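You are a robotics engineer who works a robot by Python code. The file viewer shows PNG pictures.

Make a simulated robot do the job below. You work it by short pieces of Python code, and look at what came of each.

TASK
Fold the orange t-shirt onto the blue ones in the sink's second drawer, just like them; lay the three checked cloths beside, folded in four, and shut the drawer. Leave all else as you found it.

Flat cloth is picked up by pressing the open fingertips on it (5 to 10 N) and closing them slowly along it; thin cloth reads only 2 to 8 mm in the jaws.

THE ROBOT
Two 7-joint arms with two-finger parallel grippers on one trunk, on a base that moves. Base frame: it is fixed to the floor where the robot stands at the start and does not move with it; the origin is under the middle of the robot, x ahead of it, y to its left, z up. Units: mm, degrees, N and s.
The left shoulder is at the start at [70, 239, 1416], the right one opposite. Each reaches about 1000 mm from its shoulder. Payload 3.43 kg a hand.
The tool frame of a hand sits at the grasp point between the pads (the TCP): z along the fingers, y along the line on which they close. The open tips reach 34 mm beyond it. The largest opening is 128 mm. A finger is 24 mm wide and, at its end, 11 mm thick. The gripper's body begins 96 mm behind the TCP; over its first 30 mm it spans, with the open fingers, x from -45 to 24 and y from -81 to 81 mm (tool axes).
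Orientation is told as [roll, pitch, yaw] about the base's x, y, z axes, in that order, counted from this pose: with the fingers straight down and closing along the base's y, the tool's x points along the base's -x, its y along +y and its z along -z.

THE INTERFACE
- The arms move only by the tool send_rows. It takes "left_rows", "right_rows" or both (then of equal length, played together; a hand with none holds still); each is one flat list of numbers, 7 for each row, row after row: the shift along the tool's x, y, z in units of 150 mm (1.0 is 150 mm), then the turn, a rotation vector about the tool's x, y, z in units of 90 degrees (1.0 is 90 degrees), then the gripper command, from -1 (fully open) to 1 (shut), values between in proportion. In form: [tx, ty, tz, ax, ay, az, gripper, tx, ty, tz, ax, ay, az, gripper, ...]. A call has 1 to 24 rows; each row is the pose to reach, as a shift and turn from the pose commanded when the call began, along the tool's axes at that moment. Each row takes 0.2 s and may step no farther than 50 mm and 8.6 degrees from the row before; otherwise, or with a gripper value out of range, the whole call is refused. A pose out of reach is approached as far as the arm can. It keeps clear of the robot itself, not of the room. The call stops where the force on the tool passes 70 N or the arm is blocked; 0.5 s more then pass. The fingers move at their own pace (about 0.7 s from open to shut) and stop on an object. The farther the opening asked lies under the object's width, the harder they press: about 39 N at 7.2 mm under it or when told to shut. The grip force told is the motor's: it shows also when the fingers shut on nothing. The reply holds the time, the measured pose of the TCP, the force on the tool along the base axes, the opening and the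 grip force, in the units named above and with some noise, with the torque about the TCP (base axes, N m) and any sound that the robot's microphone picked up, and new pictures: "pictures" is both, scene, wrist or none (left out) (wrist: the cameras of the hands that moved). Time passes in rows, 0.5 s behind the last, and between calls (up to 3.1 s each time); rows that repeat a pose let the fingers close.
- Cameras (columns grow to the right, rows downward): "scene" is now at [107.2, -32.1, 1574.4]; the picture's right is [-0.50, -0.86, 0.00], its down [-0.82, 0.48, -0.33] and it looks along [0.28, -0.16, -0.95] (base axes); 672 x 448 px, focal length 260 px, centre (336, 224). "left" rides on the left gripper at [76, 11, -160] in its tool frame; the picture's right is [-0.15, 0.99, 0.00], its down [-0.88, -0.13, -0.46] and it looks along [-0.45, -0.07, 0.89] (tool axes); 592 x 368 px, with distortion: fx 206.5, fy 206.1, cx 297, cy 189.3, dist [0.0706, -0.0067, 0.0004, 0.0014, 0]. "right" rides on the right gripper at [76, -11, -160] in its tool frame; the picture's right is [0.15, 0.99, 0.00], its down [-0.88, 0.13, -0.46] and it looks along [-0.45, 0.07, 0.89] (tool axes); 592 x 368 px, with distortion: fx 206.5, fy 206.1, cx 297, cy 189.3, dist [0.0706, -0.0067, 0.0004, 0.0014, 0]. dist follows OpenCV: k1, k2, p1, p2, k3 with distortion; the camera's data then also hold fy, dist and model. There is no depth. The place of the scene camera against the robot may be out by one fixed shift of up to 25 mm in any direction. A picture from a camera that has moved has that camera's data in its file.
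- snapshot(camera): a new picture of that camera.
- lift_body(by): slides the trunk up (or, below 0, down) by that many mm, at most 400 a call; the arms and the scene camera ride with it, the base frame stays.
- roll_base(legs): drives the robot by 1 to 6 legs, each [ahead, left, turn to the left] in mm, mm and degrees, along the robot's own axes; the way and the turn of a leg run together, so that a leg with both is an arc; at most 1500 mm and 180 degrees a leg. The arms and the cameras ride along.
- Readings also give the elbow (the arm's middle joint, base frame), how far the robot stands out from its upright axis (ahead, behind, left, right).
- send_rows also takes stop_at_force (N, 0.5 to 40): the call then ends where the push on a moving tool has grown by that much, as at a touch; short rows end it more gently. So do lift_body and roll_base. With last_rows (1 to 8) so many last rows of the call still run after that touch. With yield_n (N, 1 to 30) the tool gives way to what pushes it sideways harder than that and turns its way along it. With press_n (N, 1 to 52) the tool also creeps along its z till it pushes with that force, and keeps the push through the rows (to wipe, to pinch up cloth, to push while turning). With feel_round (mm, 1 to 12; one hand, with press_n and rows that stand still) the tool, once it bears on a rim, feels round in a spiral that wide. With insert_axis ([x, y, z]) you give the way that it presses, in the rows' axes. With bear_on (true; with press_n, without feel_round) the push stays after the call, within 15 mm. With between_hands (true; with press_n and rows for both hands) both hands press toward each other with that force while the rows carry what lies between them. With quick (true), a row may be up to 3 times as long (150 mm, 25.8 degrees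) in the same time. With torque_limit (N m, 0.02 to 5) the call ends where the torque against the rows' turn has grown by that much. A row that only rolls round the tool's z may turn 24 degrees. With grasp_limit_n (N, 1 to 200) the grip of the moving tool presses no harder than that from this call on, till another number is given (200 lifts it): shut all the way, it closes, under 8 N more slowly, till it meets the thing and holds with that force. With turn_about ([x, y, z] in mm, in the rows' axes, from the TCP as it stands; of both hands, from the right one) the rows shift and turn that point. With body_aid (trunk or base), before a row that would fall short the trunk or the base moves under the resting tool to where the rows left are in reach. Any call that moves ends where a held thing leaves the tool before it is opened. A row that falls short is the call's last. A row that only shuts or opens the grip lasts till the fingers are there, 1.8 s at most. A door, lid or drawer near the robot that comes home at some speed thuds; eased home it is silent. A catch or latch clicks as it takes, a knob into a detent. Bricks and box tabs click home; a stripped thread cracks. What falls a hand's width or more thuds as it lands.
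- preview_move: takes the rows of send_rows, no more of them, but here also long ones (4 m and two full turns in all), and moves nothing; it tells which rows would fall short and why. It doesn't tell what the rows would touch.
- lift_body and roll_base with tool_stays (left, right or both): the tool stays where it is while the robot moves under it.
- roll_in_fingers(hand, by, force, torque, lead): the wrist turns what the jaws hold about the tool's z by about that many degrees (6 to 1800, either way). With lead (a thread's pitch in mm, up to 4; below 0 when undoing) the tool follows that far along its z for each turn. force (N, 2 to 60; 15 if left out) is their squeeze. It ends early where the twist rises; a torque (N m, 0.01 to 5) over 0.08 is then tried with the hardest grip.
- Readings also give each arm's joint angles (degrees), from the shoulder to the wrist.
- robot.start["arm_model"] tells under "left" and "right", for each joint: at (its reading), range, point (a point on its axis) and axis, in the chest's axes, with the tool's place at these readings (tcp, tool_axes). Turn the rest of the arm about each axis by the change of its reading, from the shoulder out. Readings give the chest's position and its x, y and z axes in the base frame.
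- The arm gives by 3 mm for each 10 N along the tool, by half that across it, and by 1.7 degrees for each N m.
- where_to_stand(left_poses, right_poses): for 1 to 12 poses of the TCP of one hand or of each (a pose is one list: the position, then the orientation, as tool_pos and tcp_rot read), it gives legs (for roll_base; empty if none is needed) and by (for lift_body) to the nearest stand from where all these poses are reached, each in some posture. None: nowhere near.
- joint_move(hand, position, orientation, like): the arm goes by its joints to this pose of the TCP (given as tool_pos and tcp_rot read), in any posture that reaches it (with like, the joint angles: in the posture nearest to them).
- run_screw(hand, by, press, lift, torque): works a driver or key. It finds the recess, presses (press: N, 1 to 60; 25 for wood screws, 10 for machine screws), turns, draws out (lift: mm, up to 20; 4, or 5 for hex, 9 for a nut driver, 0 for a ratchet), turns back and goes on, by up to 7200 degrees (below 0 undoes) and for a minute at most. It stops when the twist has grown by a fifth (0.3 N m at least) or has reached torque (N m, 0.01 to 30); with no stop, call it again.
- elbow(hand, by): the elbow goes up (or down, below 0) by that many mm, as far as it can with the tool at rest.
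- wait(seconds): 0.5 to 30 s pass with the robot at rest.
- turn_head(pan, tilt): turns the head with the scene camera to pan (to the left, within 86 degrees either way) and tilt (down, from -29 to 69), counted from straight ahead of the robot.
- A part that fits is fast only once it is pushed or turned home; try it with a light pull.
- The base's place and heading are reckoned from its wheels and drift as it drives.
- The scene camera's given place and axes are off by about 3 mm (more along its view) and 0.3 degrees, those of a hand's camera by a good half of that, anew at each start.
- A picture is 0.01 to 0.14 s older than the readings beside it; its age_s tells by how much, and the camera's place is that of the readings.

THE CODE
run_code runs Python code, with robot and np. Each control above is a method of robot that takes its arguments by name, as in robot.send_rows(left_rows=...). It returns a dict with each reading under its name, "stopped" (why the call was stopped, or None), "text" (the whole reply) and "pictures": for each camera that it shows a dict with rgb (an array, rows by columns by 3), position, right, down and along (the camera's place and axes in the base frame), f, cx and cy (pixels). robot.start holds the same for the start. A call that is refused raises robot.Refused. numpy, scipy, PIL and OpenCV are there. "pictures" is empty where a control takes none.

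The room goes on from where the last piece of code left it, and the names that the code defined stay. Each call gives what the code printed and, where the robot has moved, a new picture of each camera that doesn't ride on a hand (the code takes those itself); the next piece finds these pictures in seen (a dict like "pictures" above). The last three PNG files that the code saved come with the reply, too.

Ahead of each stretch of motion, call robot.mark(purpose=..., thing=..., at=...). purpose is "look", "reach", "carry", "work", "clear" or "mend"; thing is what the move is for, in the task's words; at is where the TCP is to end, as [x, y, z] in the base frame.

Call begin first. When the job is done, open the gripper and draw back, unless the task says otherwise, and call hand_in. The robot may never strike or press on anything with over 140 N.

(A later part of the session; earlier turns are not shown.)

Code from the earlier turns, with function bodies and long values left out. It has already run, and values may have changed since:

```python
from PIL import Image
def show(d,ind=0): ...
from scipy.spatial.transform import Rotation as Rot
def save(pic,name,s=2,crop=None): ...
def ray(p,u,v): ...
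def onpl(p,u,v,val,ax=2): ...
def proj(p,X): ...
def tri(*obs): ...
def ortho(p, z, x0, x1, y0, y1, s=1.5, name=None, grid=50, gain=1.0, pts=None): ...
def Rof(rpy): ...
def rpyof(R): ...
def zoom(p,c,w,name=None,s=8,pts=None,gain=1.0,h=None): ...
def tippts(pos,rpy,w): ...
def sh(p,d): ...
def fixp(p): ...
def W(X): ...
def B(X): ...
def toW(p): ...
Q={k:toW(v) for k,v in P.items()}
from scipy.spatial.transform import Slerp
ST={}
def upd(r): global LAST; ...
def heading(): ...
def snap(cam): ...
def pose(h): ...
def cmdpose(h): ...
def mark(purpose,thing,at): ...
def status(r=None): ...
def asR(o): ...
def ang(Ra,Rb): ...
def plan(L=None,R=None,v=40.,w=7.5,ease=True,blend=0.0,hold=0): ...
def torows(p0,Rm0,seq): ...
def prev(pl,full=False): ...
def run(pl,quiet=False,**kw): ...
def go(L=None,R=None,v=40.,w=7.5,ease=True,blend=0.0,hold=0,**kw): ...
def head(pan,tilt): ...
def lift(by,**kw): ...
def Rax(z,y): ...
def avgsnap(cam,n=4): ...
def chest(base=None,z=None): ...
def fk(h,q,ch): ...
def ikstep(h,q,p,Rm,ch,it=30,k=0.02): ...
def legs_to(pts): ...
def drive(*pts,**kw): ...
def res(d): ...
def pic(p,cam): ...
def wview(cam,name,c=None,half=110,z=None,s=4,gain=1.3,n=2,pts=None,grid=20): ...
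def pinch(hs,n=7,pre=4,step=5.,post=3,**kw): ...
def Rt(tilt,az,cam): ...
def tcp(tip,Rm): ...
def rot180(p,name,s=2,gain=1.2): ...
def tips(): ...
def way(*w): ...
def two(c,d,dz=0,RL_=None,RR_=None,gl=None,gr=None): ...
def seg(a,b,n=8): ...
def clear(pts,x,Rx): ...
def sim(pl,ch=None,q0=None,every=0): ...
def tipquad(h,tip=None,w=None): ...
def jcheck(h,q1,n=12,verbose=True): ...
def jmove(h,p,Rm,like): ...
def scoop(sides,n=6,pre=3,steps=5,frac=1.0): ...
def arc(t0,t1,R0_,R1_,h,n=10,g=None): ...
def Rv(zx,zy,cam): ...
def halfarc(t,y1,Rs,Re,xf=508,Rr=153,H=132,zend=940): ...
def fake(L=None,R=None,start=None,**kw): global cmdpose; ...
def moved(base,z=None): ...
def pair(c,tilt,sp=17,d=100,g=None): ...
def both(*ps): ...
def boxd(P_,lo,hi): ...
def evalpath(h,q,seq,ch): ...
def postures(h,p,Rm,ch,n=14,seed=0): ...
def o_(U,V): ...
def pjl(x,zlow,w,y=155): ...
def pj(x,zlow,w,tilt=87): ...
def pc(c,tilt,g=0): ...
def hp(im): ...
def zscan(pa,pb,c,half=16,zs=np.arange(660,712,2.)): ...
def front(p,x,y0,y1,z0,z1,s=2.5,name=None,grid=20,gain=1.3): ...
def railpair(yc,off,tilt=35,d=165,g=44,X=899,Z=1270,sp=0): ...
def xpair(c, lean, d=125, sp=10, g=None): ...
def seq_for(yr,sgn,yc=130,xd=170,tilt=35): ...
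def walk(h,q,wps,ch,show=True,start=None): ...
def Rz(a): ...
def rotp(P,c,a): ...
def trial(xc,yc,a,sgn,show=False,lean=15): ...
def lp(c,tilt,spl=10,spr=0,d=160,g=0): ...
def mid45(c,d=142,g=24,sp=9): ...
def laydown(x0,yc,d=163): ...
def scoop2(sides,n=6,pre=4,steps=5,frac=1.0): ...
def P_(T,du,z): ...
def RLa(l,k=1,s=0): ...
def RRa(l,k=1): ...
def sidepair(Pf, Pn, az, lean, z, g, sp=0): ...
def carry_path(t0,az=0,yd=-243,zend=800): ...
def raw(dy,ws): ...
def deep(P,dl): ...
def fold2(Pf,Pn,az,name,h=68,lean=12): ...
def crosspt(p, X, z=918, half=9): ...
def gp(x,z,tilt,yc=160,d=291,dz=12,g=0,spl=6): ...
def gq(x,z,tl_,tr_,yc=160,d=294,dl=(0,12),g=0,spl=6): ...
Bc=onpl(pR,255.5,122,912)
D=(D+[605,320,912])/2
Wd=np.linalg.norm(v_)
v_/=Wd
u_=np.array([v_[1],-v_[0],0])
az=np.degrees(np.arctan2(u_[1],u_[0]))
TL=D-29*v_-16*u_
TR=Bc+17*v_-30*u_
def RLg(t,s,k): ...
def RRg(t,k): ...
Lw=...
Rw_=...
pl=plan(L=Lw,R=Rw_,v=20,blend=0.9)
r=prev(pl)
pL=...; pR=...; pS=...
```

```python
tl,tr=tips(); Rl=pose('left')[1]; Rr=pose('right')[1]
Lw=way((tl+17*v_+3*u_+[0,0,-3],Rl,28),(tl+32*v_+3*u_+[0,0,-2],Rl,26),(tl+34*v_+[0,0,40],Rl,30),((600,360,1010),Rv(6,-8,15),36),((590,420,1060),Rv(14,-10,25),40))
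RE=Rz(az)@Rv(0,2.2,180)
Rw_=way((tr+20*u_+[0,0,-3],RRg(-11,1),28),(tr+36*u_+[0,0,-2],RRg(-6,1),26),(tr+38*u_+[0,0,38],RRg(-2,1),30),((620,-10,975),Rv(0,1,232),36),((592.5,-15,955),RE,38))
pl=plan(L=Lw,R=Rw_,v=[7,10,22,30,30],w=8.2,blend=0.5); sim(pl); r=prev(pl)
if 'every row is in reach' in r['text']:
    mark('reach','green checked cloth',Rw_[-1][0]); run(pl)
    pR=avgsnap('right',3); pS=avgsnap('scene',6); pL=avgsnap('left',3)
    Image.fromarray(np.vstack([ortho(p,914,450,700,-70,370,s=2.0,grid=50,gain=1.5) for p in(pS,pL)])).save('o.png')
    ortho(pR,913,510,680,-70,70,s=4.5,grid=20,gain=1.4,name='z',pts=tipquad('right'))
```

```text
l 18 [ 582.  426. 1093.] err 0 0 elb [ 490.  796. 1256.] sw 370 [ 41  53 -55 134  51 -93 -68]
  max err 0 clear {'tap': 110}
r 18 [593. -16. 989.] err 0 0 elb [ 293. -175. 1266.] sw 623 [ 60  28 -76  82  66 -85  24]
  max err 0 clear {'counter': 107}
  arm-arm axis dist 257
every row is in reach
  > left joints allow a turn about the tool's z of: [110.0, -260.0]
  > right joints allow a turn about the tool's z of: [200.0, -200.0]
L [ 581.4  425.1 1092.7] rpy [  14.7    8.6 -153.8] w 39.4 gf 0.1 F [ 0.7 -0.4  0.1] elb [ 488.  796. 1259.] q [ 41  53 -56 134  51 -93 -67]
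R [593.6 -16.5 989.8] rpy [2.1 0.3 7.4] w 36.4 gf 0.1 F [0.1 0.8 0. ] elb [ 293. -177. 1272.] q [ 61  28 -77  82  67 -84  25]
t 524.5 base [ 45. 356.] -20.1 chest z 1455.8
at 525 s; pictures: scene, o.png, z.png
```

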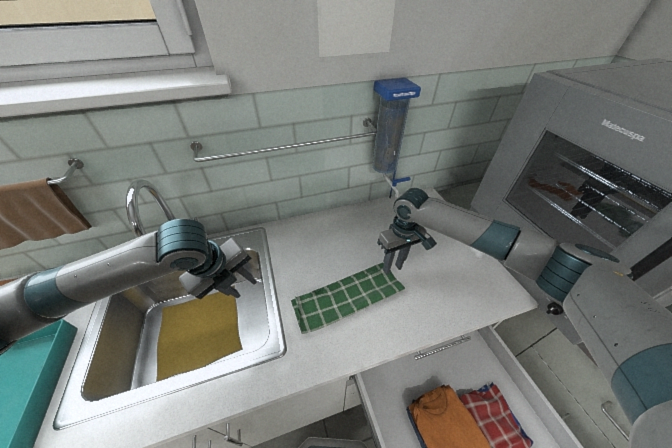

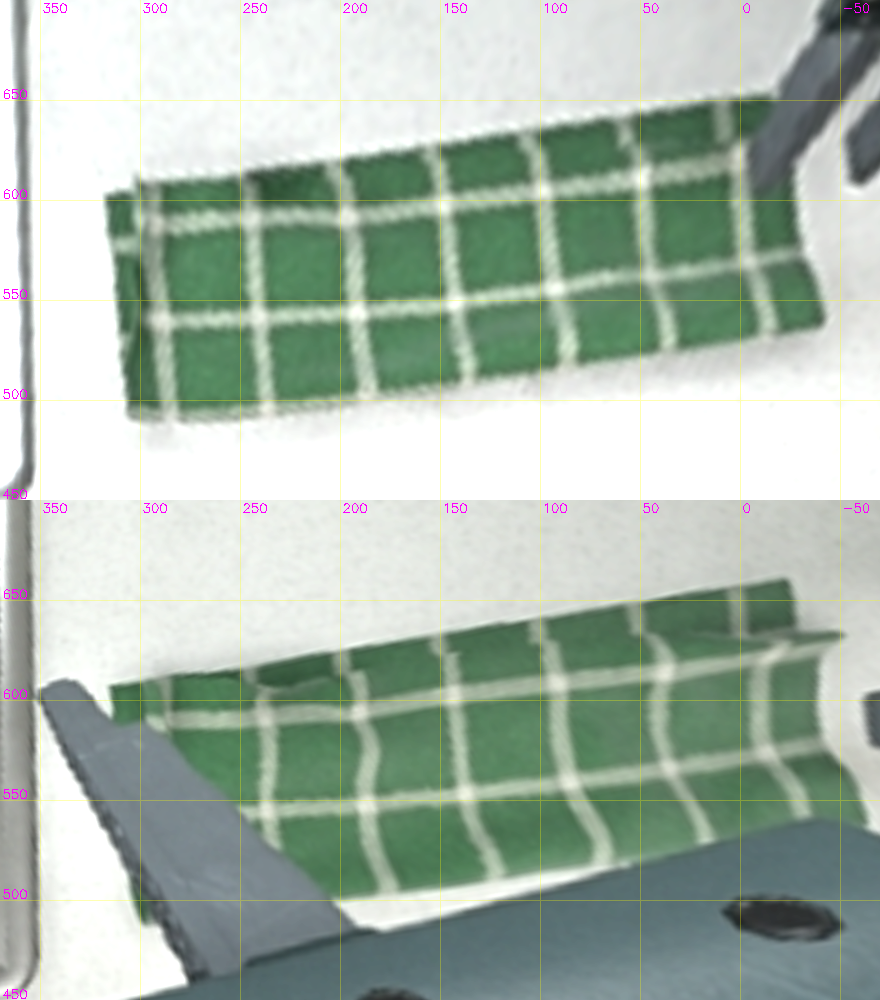

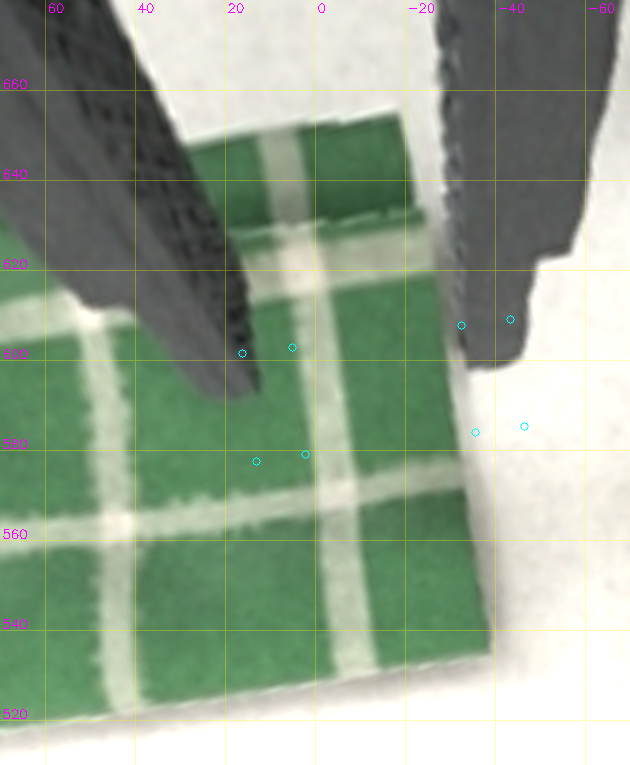

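```python
RE0=Rz(az)@Rv(0,0,180)
st_=way(((602,-3,928),RE0,16),((612,-2,922),RE0,16),((641,2,919),RE0,16),((643,2,915.5),RE0,16))
mark('work','green checked cloth',st_[-1][0]); go(R=st_,v=[20,10,10,5],blend=0.4,quiet=True)
r=run({'right':[cmdpose('right')+(16,)]*2},press_n=8,quiet=True)
nx=way(((641,2,938),RE0,20),((594,-16,942),RE,39))
mark('reach','green checked cloth',nx[-1][0]); go(R=nx,v=22,blend=0.6,quiet=True)
pR=avgsnap('right',3); pL=avgsnap('left',2)
ortho(pR,913,510,680,-70,70,s=4.5,grid=20,gain=1.4,name='z',pts=tipquad('right')); ortho(pL,914,450,700,-70,370,s=2.0,grid=50,gain=1.5,name='o')
```

```text
at 530 s; pictures: scene, z.png, o.png
```

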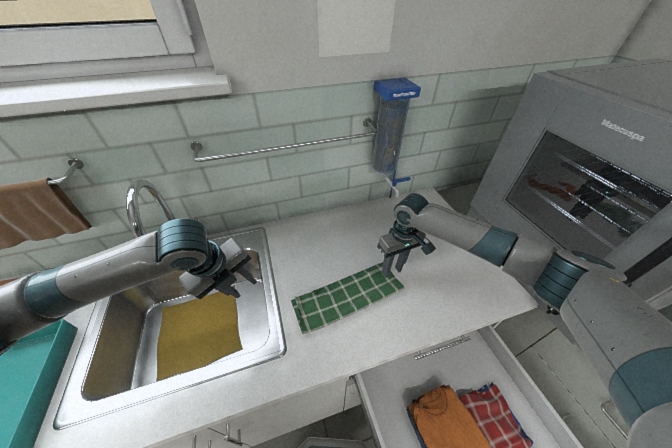

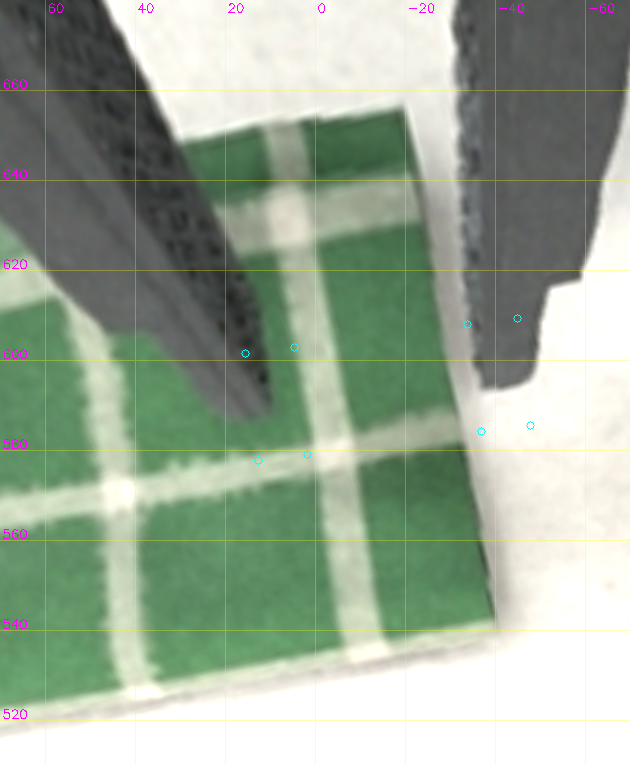

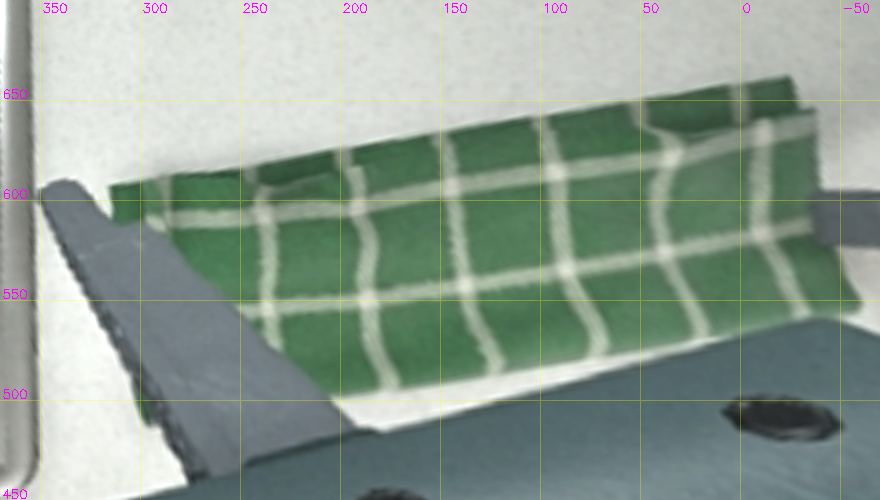

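```python
RE=Rz(9.5)@Rv(0,2.2,180)
go(R=way(((596,-17.5,916.5),RE,39)),v=16,quiet=True)
r=scoop2({'right':1},n=7,steps=6)
pR=avgsnap('right',2); zoom(pR,(310,140),150,'o',s=5.5,gain=1.4)
```

```text
touch {'right': (array([596.5, -17.1, 911.4]), np.float64(9.3))}
  > right joints allow a turn about the tool's z of: [200.0, -200.0]
L [ 581.2  425.3 1092.8] rpy [  14.7    8.6 -153.8] w 39.4 gf 0.0 F [0.8 0.1 0.6] elb [ 488.  796. 1259.] q [ 41  53 -56 134  51 -93 -67]
R [593.7  -1.  945.9] rpy [ 2.3 -0.1  9.3] w 8.2 gf 12.6 F [ 0.4 -1.8  7.2] elb [ 293. -158. 1245.] q [ 57  26 -77  78  64 -81  22]
t 533.3 base [ 45. 356.] -20.1 chest z 1455.8
at 533 s; pictures: scene, o.png
```

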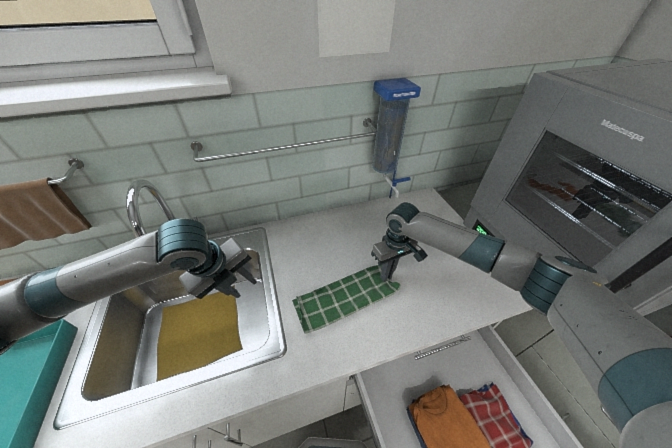

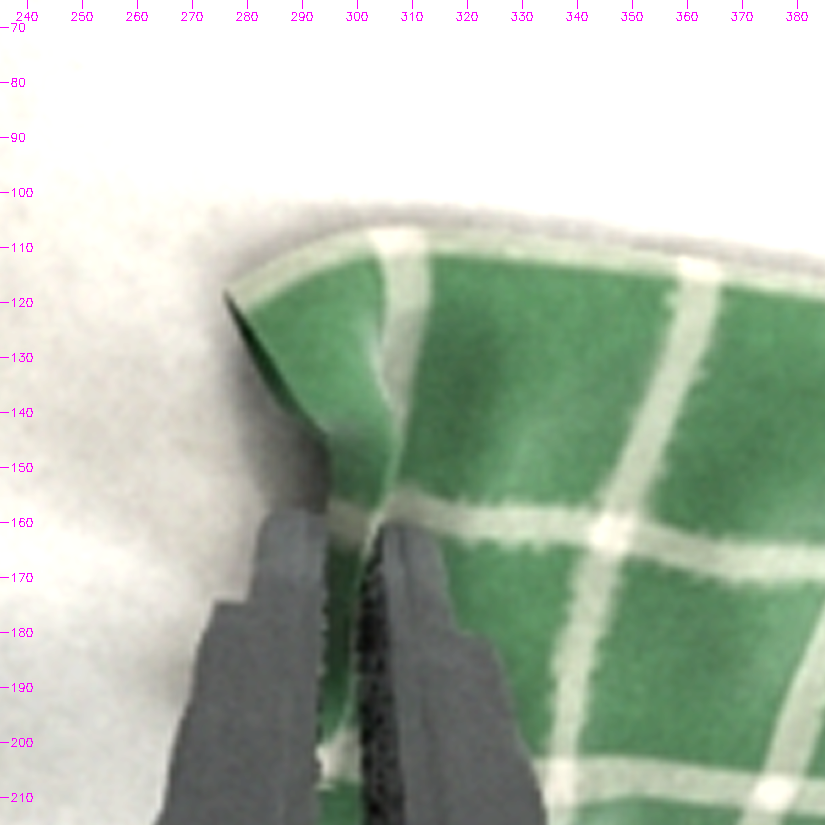

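```python
tr=tips()[1]; RF=Rz(5)@Rv(3,-11,180)
Rw_=[(p,Rm,0) for p,Rm in arc(tr,(551,280,925),pose('right')[1],RF,108)]
l0=cmdpose('left'); l1=way(((590,535,1020),Rv(18,-6,30)))[0]; sl=Slerp([0,1],Rot.from_matrix([l0[1],l1[1]]))
Lw=[(l0[0]+(l1[0]-l0[0])*min(1,(i+1)/6),sl(min(1,(i+1)/6)).as_matrix(),40) for i in range(10)]
pl=plan(L=Lw,R=Rw_,v=28); sim(pl,every=5); r=prev(pl)
if 'every row is in reach' in r['text']:
    mark('work','green checked cloth',Rw_[-1][0]); run(pl)
    pR=avgsnap('right',3); pS=avgsnap('scene',4); pL=avgsnap('left',2)
    Image.fromarray(np.hstack([ortho(p,916,450,680,100,360,s=2.0,grid=20,gain=1.45) for p in(pS,pR,pL)])).save('o.png')
```

```text
l 0 [ 581.  432. 1090.] err 0 0 elb [ 487.  801. 1259.] sw 369 [ 41  54 -56 134  50 -92 -68]
l 5 [ 580.  495. 1068.] err 0 0 elb [ 449.  857. 1284.] sw 362 [ 34  63 -55 135  46 -85 -68]
l 10 [ 580.  538. 1052.] err 0 0 elb [ 424.  888. 1308.] sw 362 [ 30  69 -55 135  43 -79 -67]
l 15 [ 580.  538. 1052.] err 0 0 elb [ 424.  888. 1308.] sw 362 [ 30  69 -55 135  43 -79 -67]
  max err 0 clear {'tap': 96}
r 0 [593.   2. 957.] err 0 0 elb [ 296. -157. 1249.] sw 634 [ 58  26 -77  79  64 -82  23]
r 5 [ 580.   87. 1049.] err 0 0 elb [ 331. -138. 1276.] sw 572 [ 63  22 -77  94  62 -95  41]
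r 10 [ 560.  215. 1046.] err 0 0 elb [ 378.  -49. 1261.] sw 565 [  62    8  -82   96   58 -100   57]
r 15 [549. 286. 958.] err 0 0 elb [ 377.   31. 1216.] sw 612 [ 56  -2 -89  85  48 -97  62]
  max err 0 clear {}
  arm-arm axis dist 175
every row is in reach
  > left joints allow a turn about the tool's z of: [110.0, -290.0]
  > right joints allow a turn about the tool's z of: [140.0, -250.0]
L [ 579.5  538.1 1051.7] rpy [  14.2   12.5 -148.5] w 39.4 gf 0.0 F [-0.4 -0.1  0.7] elb [ 422.  888. 1310.] q [ 30  69 -56 136  43 -79 -67]
R [547.3 287.5 957.2] rpy [-11.2  -2.6   5.5] w 6.8 gf 7.4 F [0.2 0.5 1. ] elb [ 374.   31. 1214.] q [ 55  -2 -89  85  48 -98  62]
t 537.7 base [ 45. 356.] -20.1 chest z 1456.1
at 538 s; pictures: scene, o.png
```

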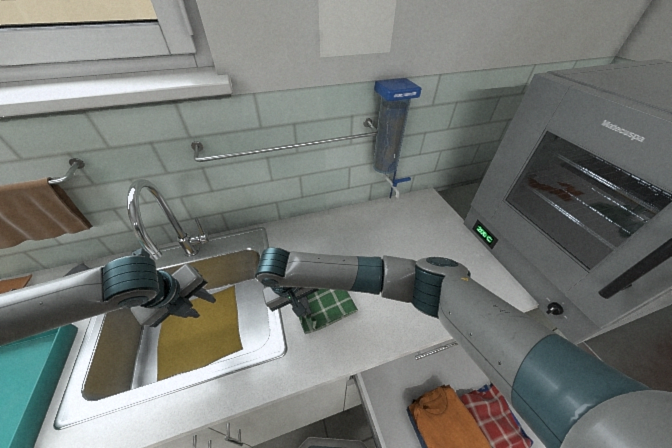

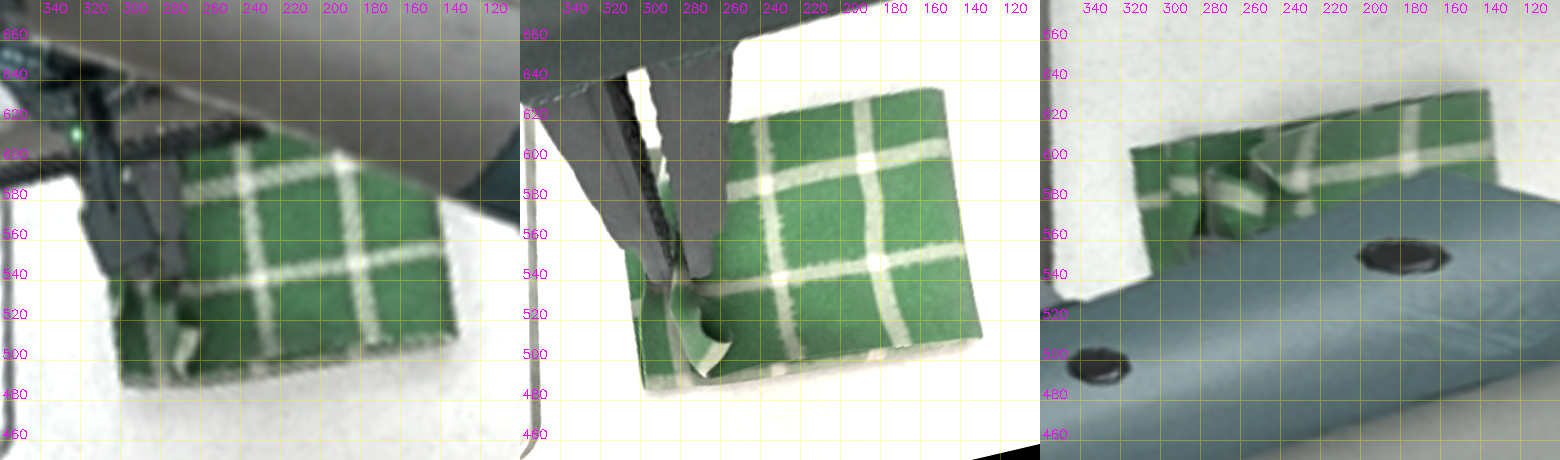

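```python
v5=np.array([-np.sin(np.radians(5)),np.cos(np.radians(5)),0]); tr=tips()[1]
Rw_=way((tr+13*v5+[0,0,-1],Rz(5)@Rv(3,-9,180),24),(tr+44*v5+[0,0,-2],Rz(5)@Rv(2,-2,180),22),(tr+46*v5+[0,0,40],Rz(5)@Rv(3,0,180),40),((560,255,975),Rz(5)@Rv(3,0,180),70))
pl=plan(R=Rw_,v=[6,11,22,30],blend=0.5); r=prev(pl); mark('clear','green checked cloth',Rw_[-1][0]); run(pl)
pR=avgsnap('right',4); pL=avgsnap('left',3)
Image.fromarray(np.hstack([ortho(p,920,450,680,100,360,s=2.8,grid=20,gain=1.4) for p in(pR,pL)])).save('o.png'); zoom(pR,(300,130),200,'r',s=4.5,gain=1.4,h=170)
```

```text
every row is in reach
  > right joints allow a turn about the tool's z of: [140.0, -240.0]
L [ 579.5  537.8 1051.7] rpy [  14.3   12.5 -148.5] w 39.4 gf 0.0 F [-0.4 -0.4  0.4] elb [ 422.  888. 1310.] q [ 30  69 -56 136  43 -79 -67]
R [ 558.7  255.  1008.9] rpy [ 0.2 -2.9  5. ] w 70.0 gf 0.0 F [ 0.3  0.8 -0.2] elb [ 363.  -34. 1228.] q [ 57   7 -81  94  55 -94  58]
t 540.1 base [ 45. 356.] -20.1 chest z 1455.4
at 540 s; pictures: scene, o.png, r.png
```

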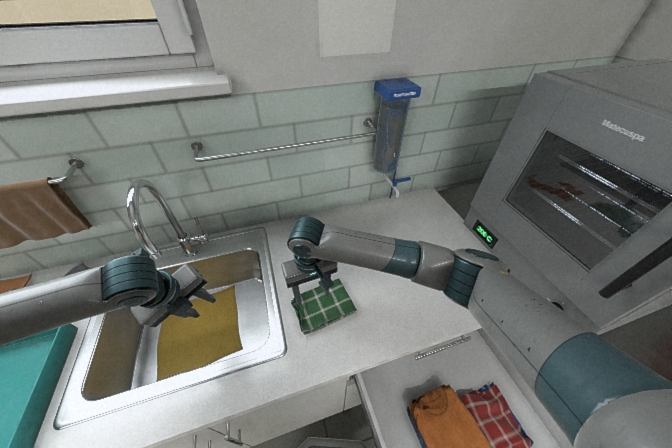

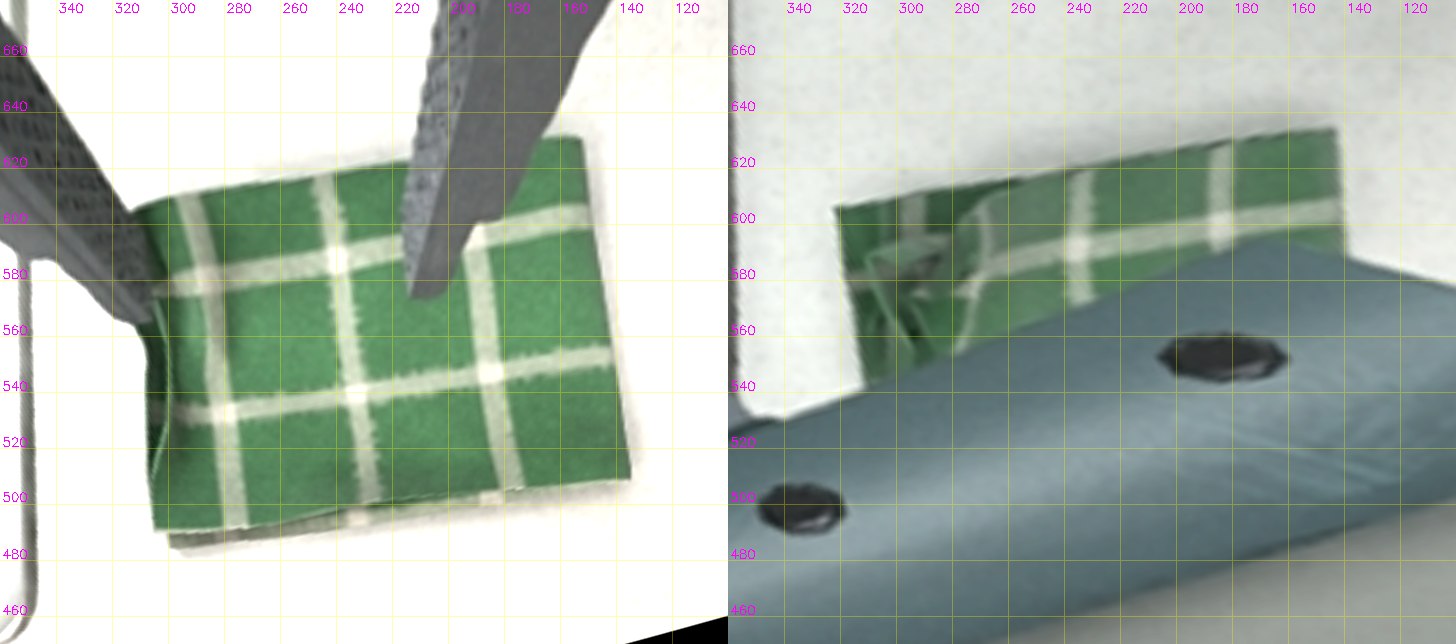

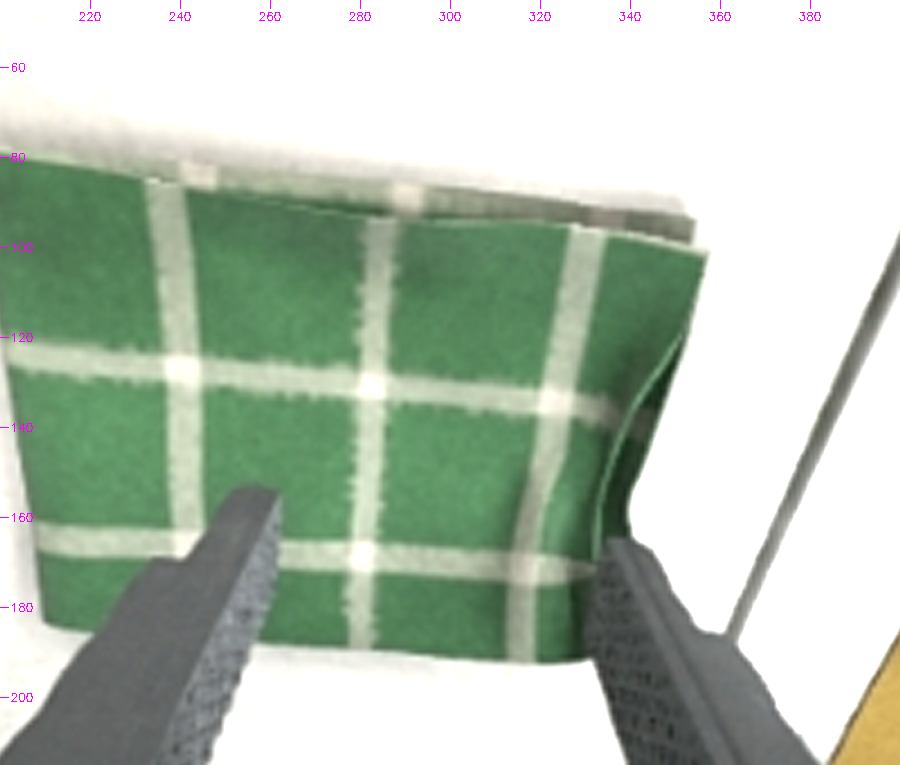

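```python
RP=Rz(8)@Rv(0,4.6,180)
w1=way(((566,175,965),RP,50),((568,157,945),RP,47))
def carry_green(t0):
    return way((t0+[-3,18,70],Rz(8)@Rv(0,6,180),0),(t0+[-12,22,146],Rv(2,4,180),0),((440,0,1064),Rv(0,2,160),0),((305,-125,1055),Rv(-2,2,125),0),((250,-195,965),Rv(7,0,100),0),((248,-236,875),Rv(13,0,90),0),((252,-238,825),Rv(15,0,90),0))
pl=plan(R=w1,v=28,blend=0.6); q1=sim(pl)
cg=carry_green(np.array([566,178,913.]))+way(((112,-232,672),Rv(27,0,90),0),((135,-232,790),Rv(10,0,90),0))
sim(fake(R=cg,start={'right':w1[-1][:2]},v=38,blend=1.2),q0=q1,every=3)
r=prev(pl); mark('reach','green checked cloth',[566,157,947]); run(pl,quiet=True)
pR=avgsnap('right',3); ortho(pR,918,480,660,100,240,s=4.5,grid=20,gain=1.3,name='z',pts=tipquad('right'))
```

```text
r 4 [568. 154. 979.] err 0 0 elb [ 328. -100. 1229.] sw 594 [ 56  17 -78  89  61 -87  41]
  max err 0 clear {}
r 0 [567. 165. 989.] err 0 0 elb [ 332.  -96. 1231.] sw 589 [ 57  16 -78  90  62 -88  42]
r 3 [ 552.  190. 1072.] err 0 0 elb [ 349.  -98. 1257.] sw 542 [ 60  16 -74 101  64 -97  57]
r 6 [ 505.  114. 1095.] err 0 0 elb [ 301. -164. 1266.] sw 487 [  60   27  -71  112   67 -100   67]
r 9 [ 450.   19. 1097.] err 0 0 elb [ 219. -233. 1279.] sw 448 [  57   41  -67  120   69 -100   70]
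r 12 [ 375.  -61. 1094.] err 0 0 elb [ 117. -281. 1299.] sw 413 [ 51  55 -63 126  71 -97  81]
r 15 [ 301. -133. 1074.] err 0 0 elb [  10. -304. 1342.] sw 400 [ 41  71 -59 128  71 -86  92]
r 18 [ 253. -190. 1002.] err 0 0 elb [ -59. -304. 1378.] sw 421 [ 27  81 -62 125  59 -62 107]
r 21 [ 242. -232.  904.] err 0 0 elb [ -65. -296. 1349.] sw 495 [ 18  78 -65 111  51 -41 115]
r 24 [ 200. -236.  812.] err 0 0 elb [ -76. -278. 1304.] sw 553 [  7  73 -66  99  36 -24 122]
r 27 [ 125. -233.  733.] err 0 0 elb [-126. -234. 1249.] sw 614 [-13  64 -51  84  13  -7 133]
r 30 [ 115. -232.  770.] err 0 0 elb [-106. -265. 1296.] sw 574 [ -5  72 -62  94  21 -16 133]
r 32 [ 129. -232.  823.] err 0 0 elb [ -86. -288. 1340.] sw 529 [  9  78 -73 104  38 -27 123]
  max err 0 clear {'ovenhandle': 82, 'knob': 109, 'oven': 102, 'counter': 81}
every row is in reach
at 542 s; pictures: scene, z.png
```

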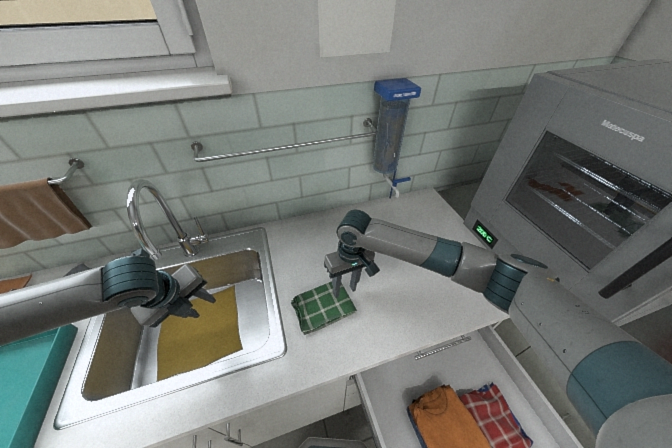

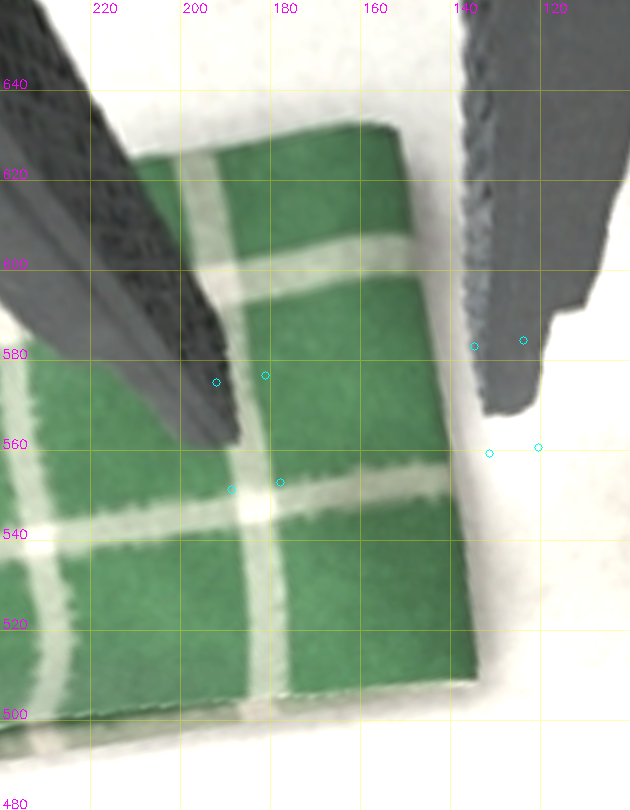

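```python
go(R=way(((567,155,919),RP,47)),v=16,quiet=True)
r=scoop2({'right':1},n=7,steps=6)
pR2=avgsnap('right',2)
if ST['right_grip_width']>2.5:
    car=carry_green(tips()[1]); mark('carry','green checked cloth',car[-1][0]); go(R=car[:2],v=30,blend=1.0)
pR=avgsnap('right',3); pS=avgsnap('scene',5)
Image.fromarray(np.hstack([zoom(pR2,(320,150),150,None,s=3.4,gain=1.3),zoom(pR,(300,150),150,None,s=3.4,gain=1.3),zoom(pS,proj(pS,tips()[1]-[0,0,70]),85,None,s=6,gain=1.5)])).save('o.png')
```

```text
touch {'right': (array([567.1, 155.5, 912.8]), np.float64(9.0))}
  > right joints allow a turn about the tool's z of: [170.0, -220.0]
L [ 579.3  537.9 1051.8] rpy [  14.3   12.5 -148.5] w 39.4 gf 0.0 F [ 0.3 -0.4  0.8] elb [ 422.  888. 1311.] q [ 30  69 -56 136  43 -79 -67]
R [564.2 176.  947.1] rpy [ 4.6 -0.4  8. ] w 3.1 gf 38.5 F [ 0.1 -0.8  5.9] elb [ 324.  -84. 1211.] q [ 54  15 -80  87  58 -85  42]
t 546.7 base [ 45. 356.] -20.1 chest z 1456.2
  > right joints allow a turn about the tool's z of: [120.0, -240.0]
L [ 579.5  537.6 1051.7] rpy [  14.3   12.5 -148.5] w 39.4 gf 0.1 F [-0.  -0.5  0.8] elb [ 422.  888. 1311.] q [ 30  69 -56 136  43 -79 -67]
R [ 552.   197.4 1092.8] rpy [ 4.1 -1.5 -0.1] w 3.1 gf 39.2 F [ 0.1  0.1 -0.8] elb [ 354.  -94. 1263.] q [  61   14  -73  103   65 -100   61]
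t 548.7 base [ 45. 356.] -20.1 chest z 1456.3
at 550 s; pictures: scene, o.png
```

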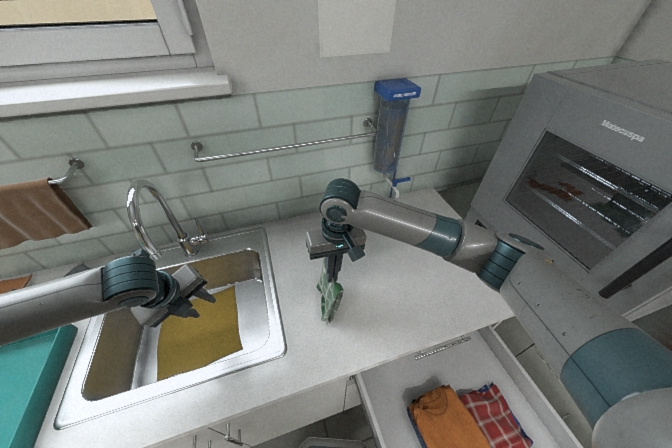

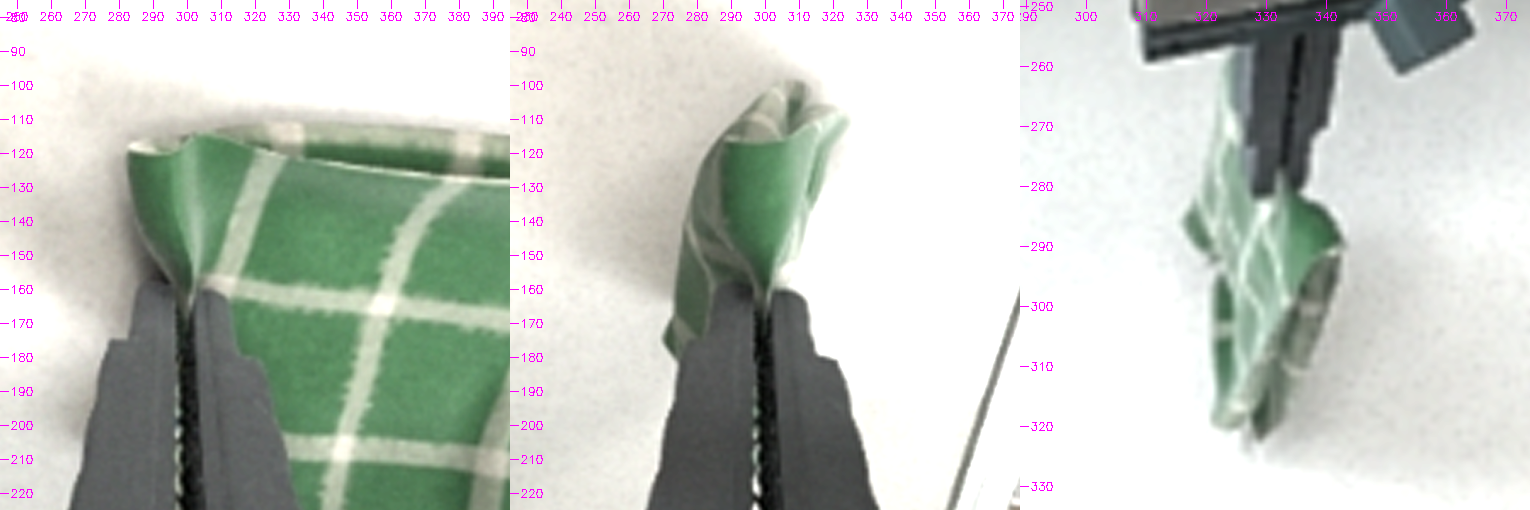

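```python
pl=plan(R=car[2:],v=38,blend=1.2); r=prev(pl)
if 'every row is in reach' in r['text']:
    run(pl)
    pR=avgsnap('right',3); pS=avgsnap('scene',6); t=tips()[1]
    zoom(pS,proj(pS,t-[0,0,90]),100,'s',s=8,gain=1.6,pts=[t,t+[0,60,-135],t+[0,-60,-135]])
    ortho(pR,675,40,340,-360,-120,s=2.8,grid=20,gain=1.3,name='o')
```

```text
every row is in reach
  > right joints allow a turn about the tool's z of: [240.0, -330.0]
L [ 579.   536.3 1052.1] rpy [  14.2   12.6 -148.5] w 39.4 gf 0.1 F [ 0.9 -0.4 -0.2] elb [ 422.  888. 1310.] q [ 30  69 -56 135  43 -79 -67]
R [ 243.  -239.1  856.4] rpy [ 15.3   0.  -89.9] w 3.1 gf 38.8 F [0.3 0.2 0.5] elb [ -61. -291. 1318.] q [ 16  74 -66 104  47 -35 115]
t 554.9 base [ 45. 356.] -20.1 chest z 1455.3
at 556 s; pictures: scene, s.png, o.png
```

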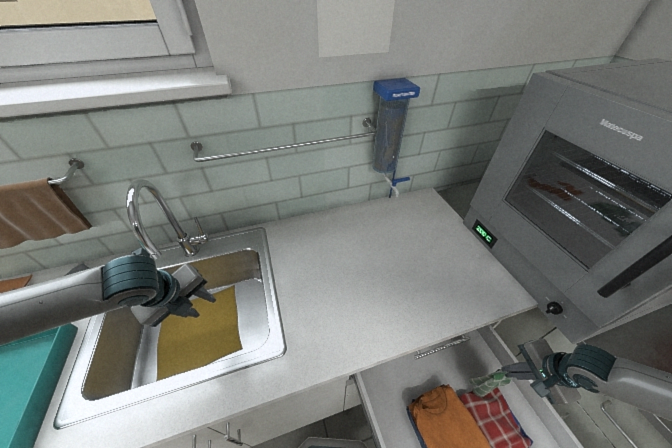

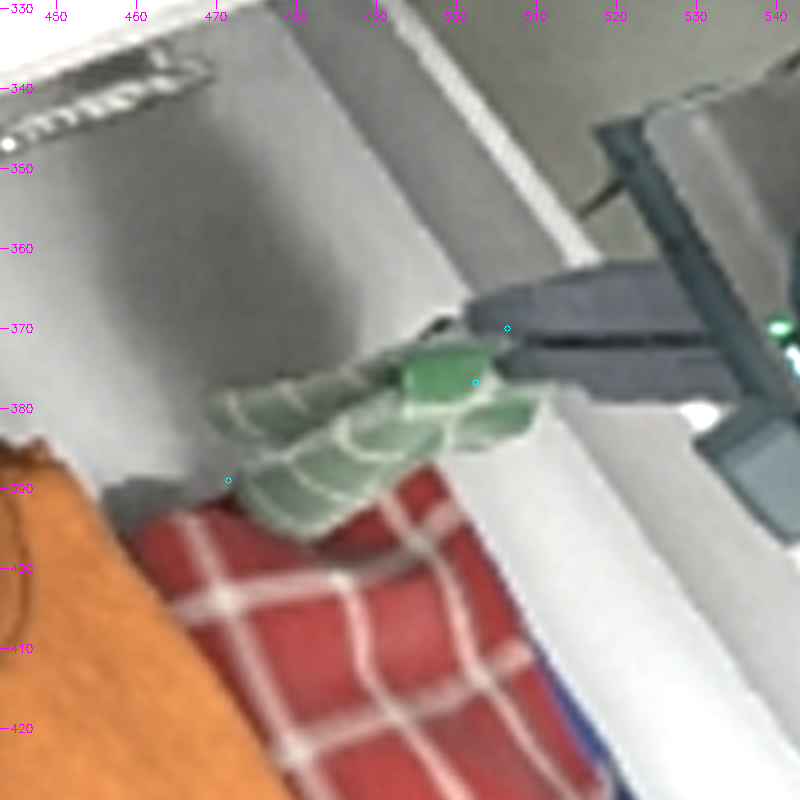

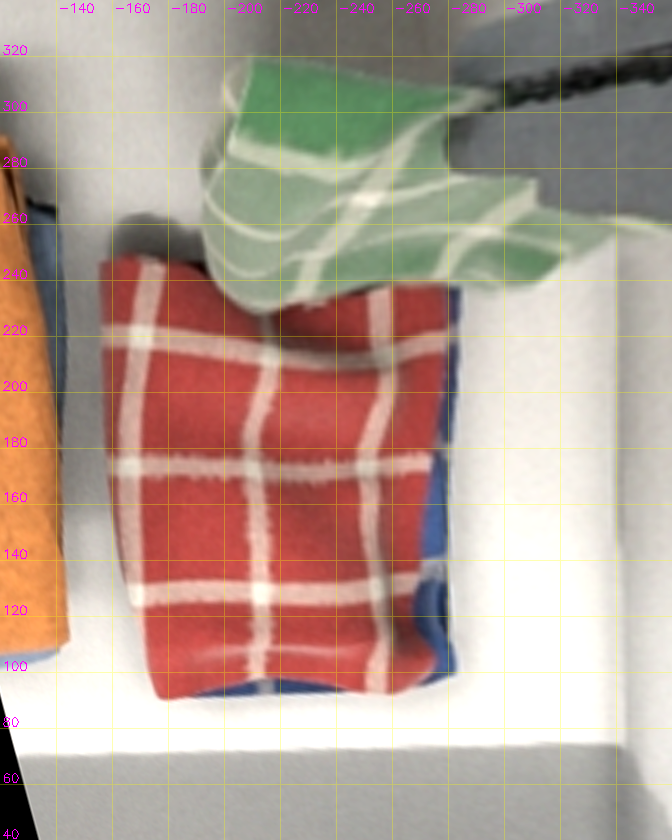

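```python
lay=way(((249,-220,796),Rv(16,0,90),0),((196,-222,738),Rv(21,0,90),0),((145,-225,692),Rv(26,0,90),0),((112,-226,675),Rv(27,0,90),0))
pl=plan(R=lay,v=22,blend=1.1); sim(pl); r=prev(pl)
if 'every row is in reach' in r['text']:
    mark('carry','green checked cloth',lay[-1][0]); run(pl)
    pR=avgsnap('right',3); pS=avgsnap('scene',6)
    Image.fromarray(np.hstack([ortho(p,668,30,320,-350,-110,s=2.6,grid=20,gain=1.4) for p in(pS,pR)])).save('o.png'); save(pR,'r',3,crop=(220,40,490,240))
```

```text
r 11 [  97. -226.  705.] err 0 0 elb [-151. -207. 1223.] sw 636 [-20  59 -43  79   8  -2 132]
  max err 0 clear {'knob': 108, 'counter': 63}
every row is in reach
  > right joints allow a turn about the tool's z of: [240.0, -360.0]
L [ 579.1  536.4 1052. ] rpy [  14.2   12.6 -148.5] w 39.4 gf 0.0 F [ 1.1 -0.6  0.2] elb [ 422.  888. 1310.] q [ 30  69 -56 135  43 -79 -67]
R [  97.  -225.4  705.7] rpy [ 26.7  -0.2 -89.8] w 3.1 gf 39.2 F [1.8 0.3 0.9] elb [-153. -207. 1223.] q [-21  59 -42  79  10  -2 129]
t 558.7 base [ 45. 356.] -20.1 chest z 1455.3
at 559 s; pictures: scene, o.png, r.png
```

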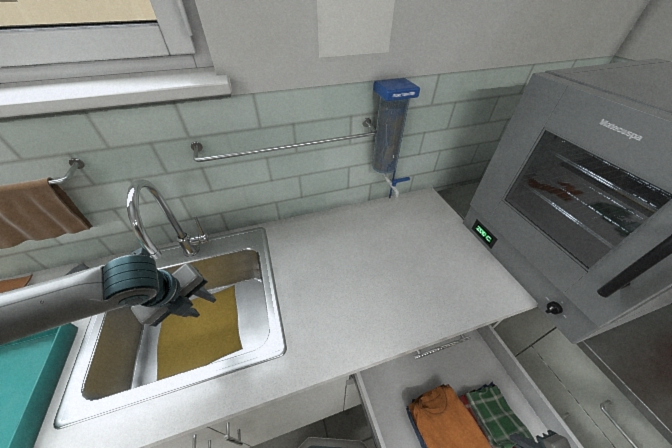

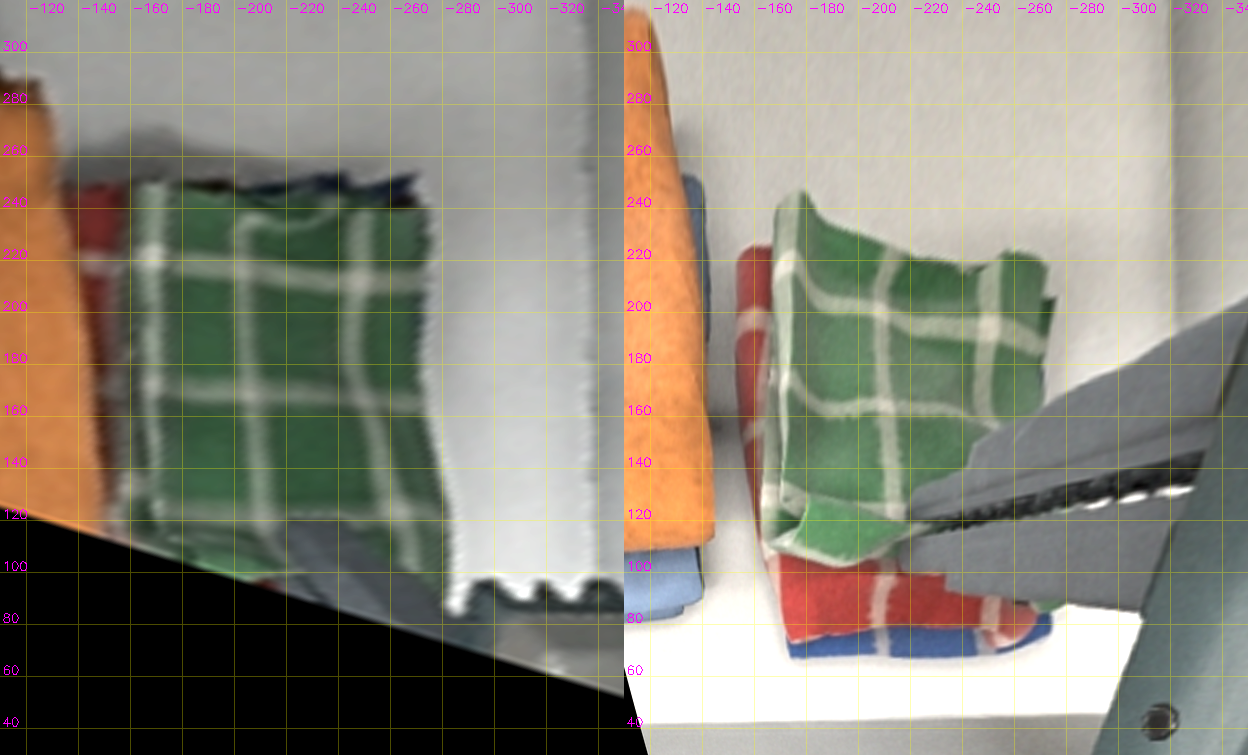

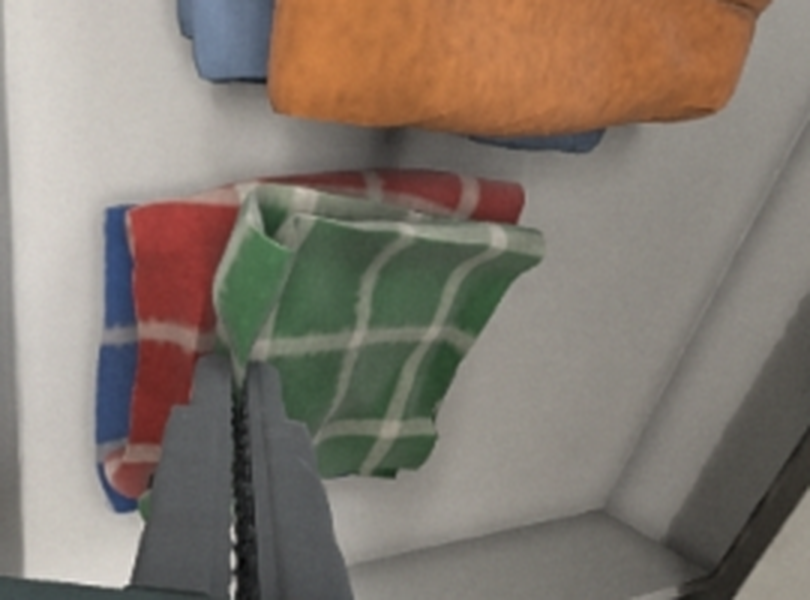

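```python
rel=way(((109,-226,667),Rv(26,0,90),0),((103,-226,665),Rv(23,0,90),14),((84,-226,664),Rv(16,0,90),24),((76,-226,700),Rv(12,0,90),44),((135,-226,790),Rv(10,0,90),70))
pl=plan(R=rel,v=[8,5,8,24,36],blend=0.5); r=prev(pl); mark('clear','green checked cloth',rel[-1][0]); run(pl)
pR1=pR; pR=avgsnap('right',5); pS=avgsnap('scene',8); Q['Rgreen']=pR; Q['Sgreen']=pS
Image.fromarray(np.hstack([ortho(p,664,30,320,-350,-110,s=2.6,grid=20,gain=1.4) for p in(pS,pR)])).save('o.png'); save(pR,'r',3.5,crop=(180,20,440,220))
```

```text
every row is in reach
  > right joints allow a turn about the tool's z of: [250.0, -340.0]
L [ 578.9  536.1 1052.2] rpy [  14.2   12.6 -148.5] w 39.4 gf 0.0 F [ 1.  -0.7 -0.2] elb [ 422.  888. 1310.] q [ 30  69 -56 135  43 -79 -67]
R [ 128.8 -226.4  823.3] rpy [ 10.1   0.  -90.1] w 69.4 gf 0.1 F [ 0.1  0.4 -0.1] elb [ -90. -290. 1338.] q [  7  78 -71 105  35 -29 125]
t 561.4 base [ 45. 356.] -20.1 chest z 1455.8
at 561 s; pictures: scene, o.png, r.png
```

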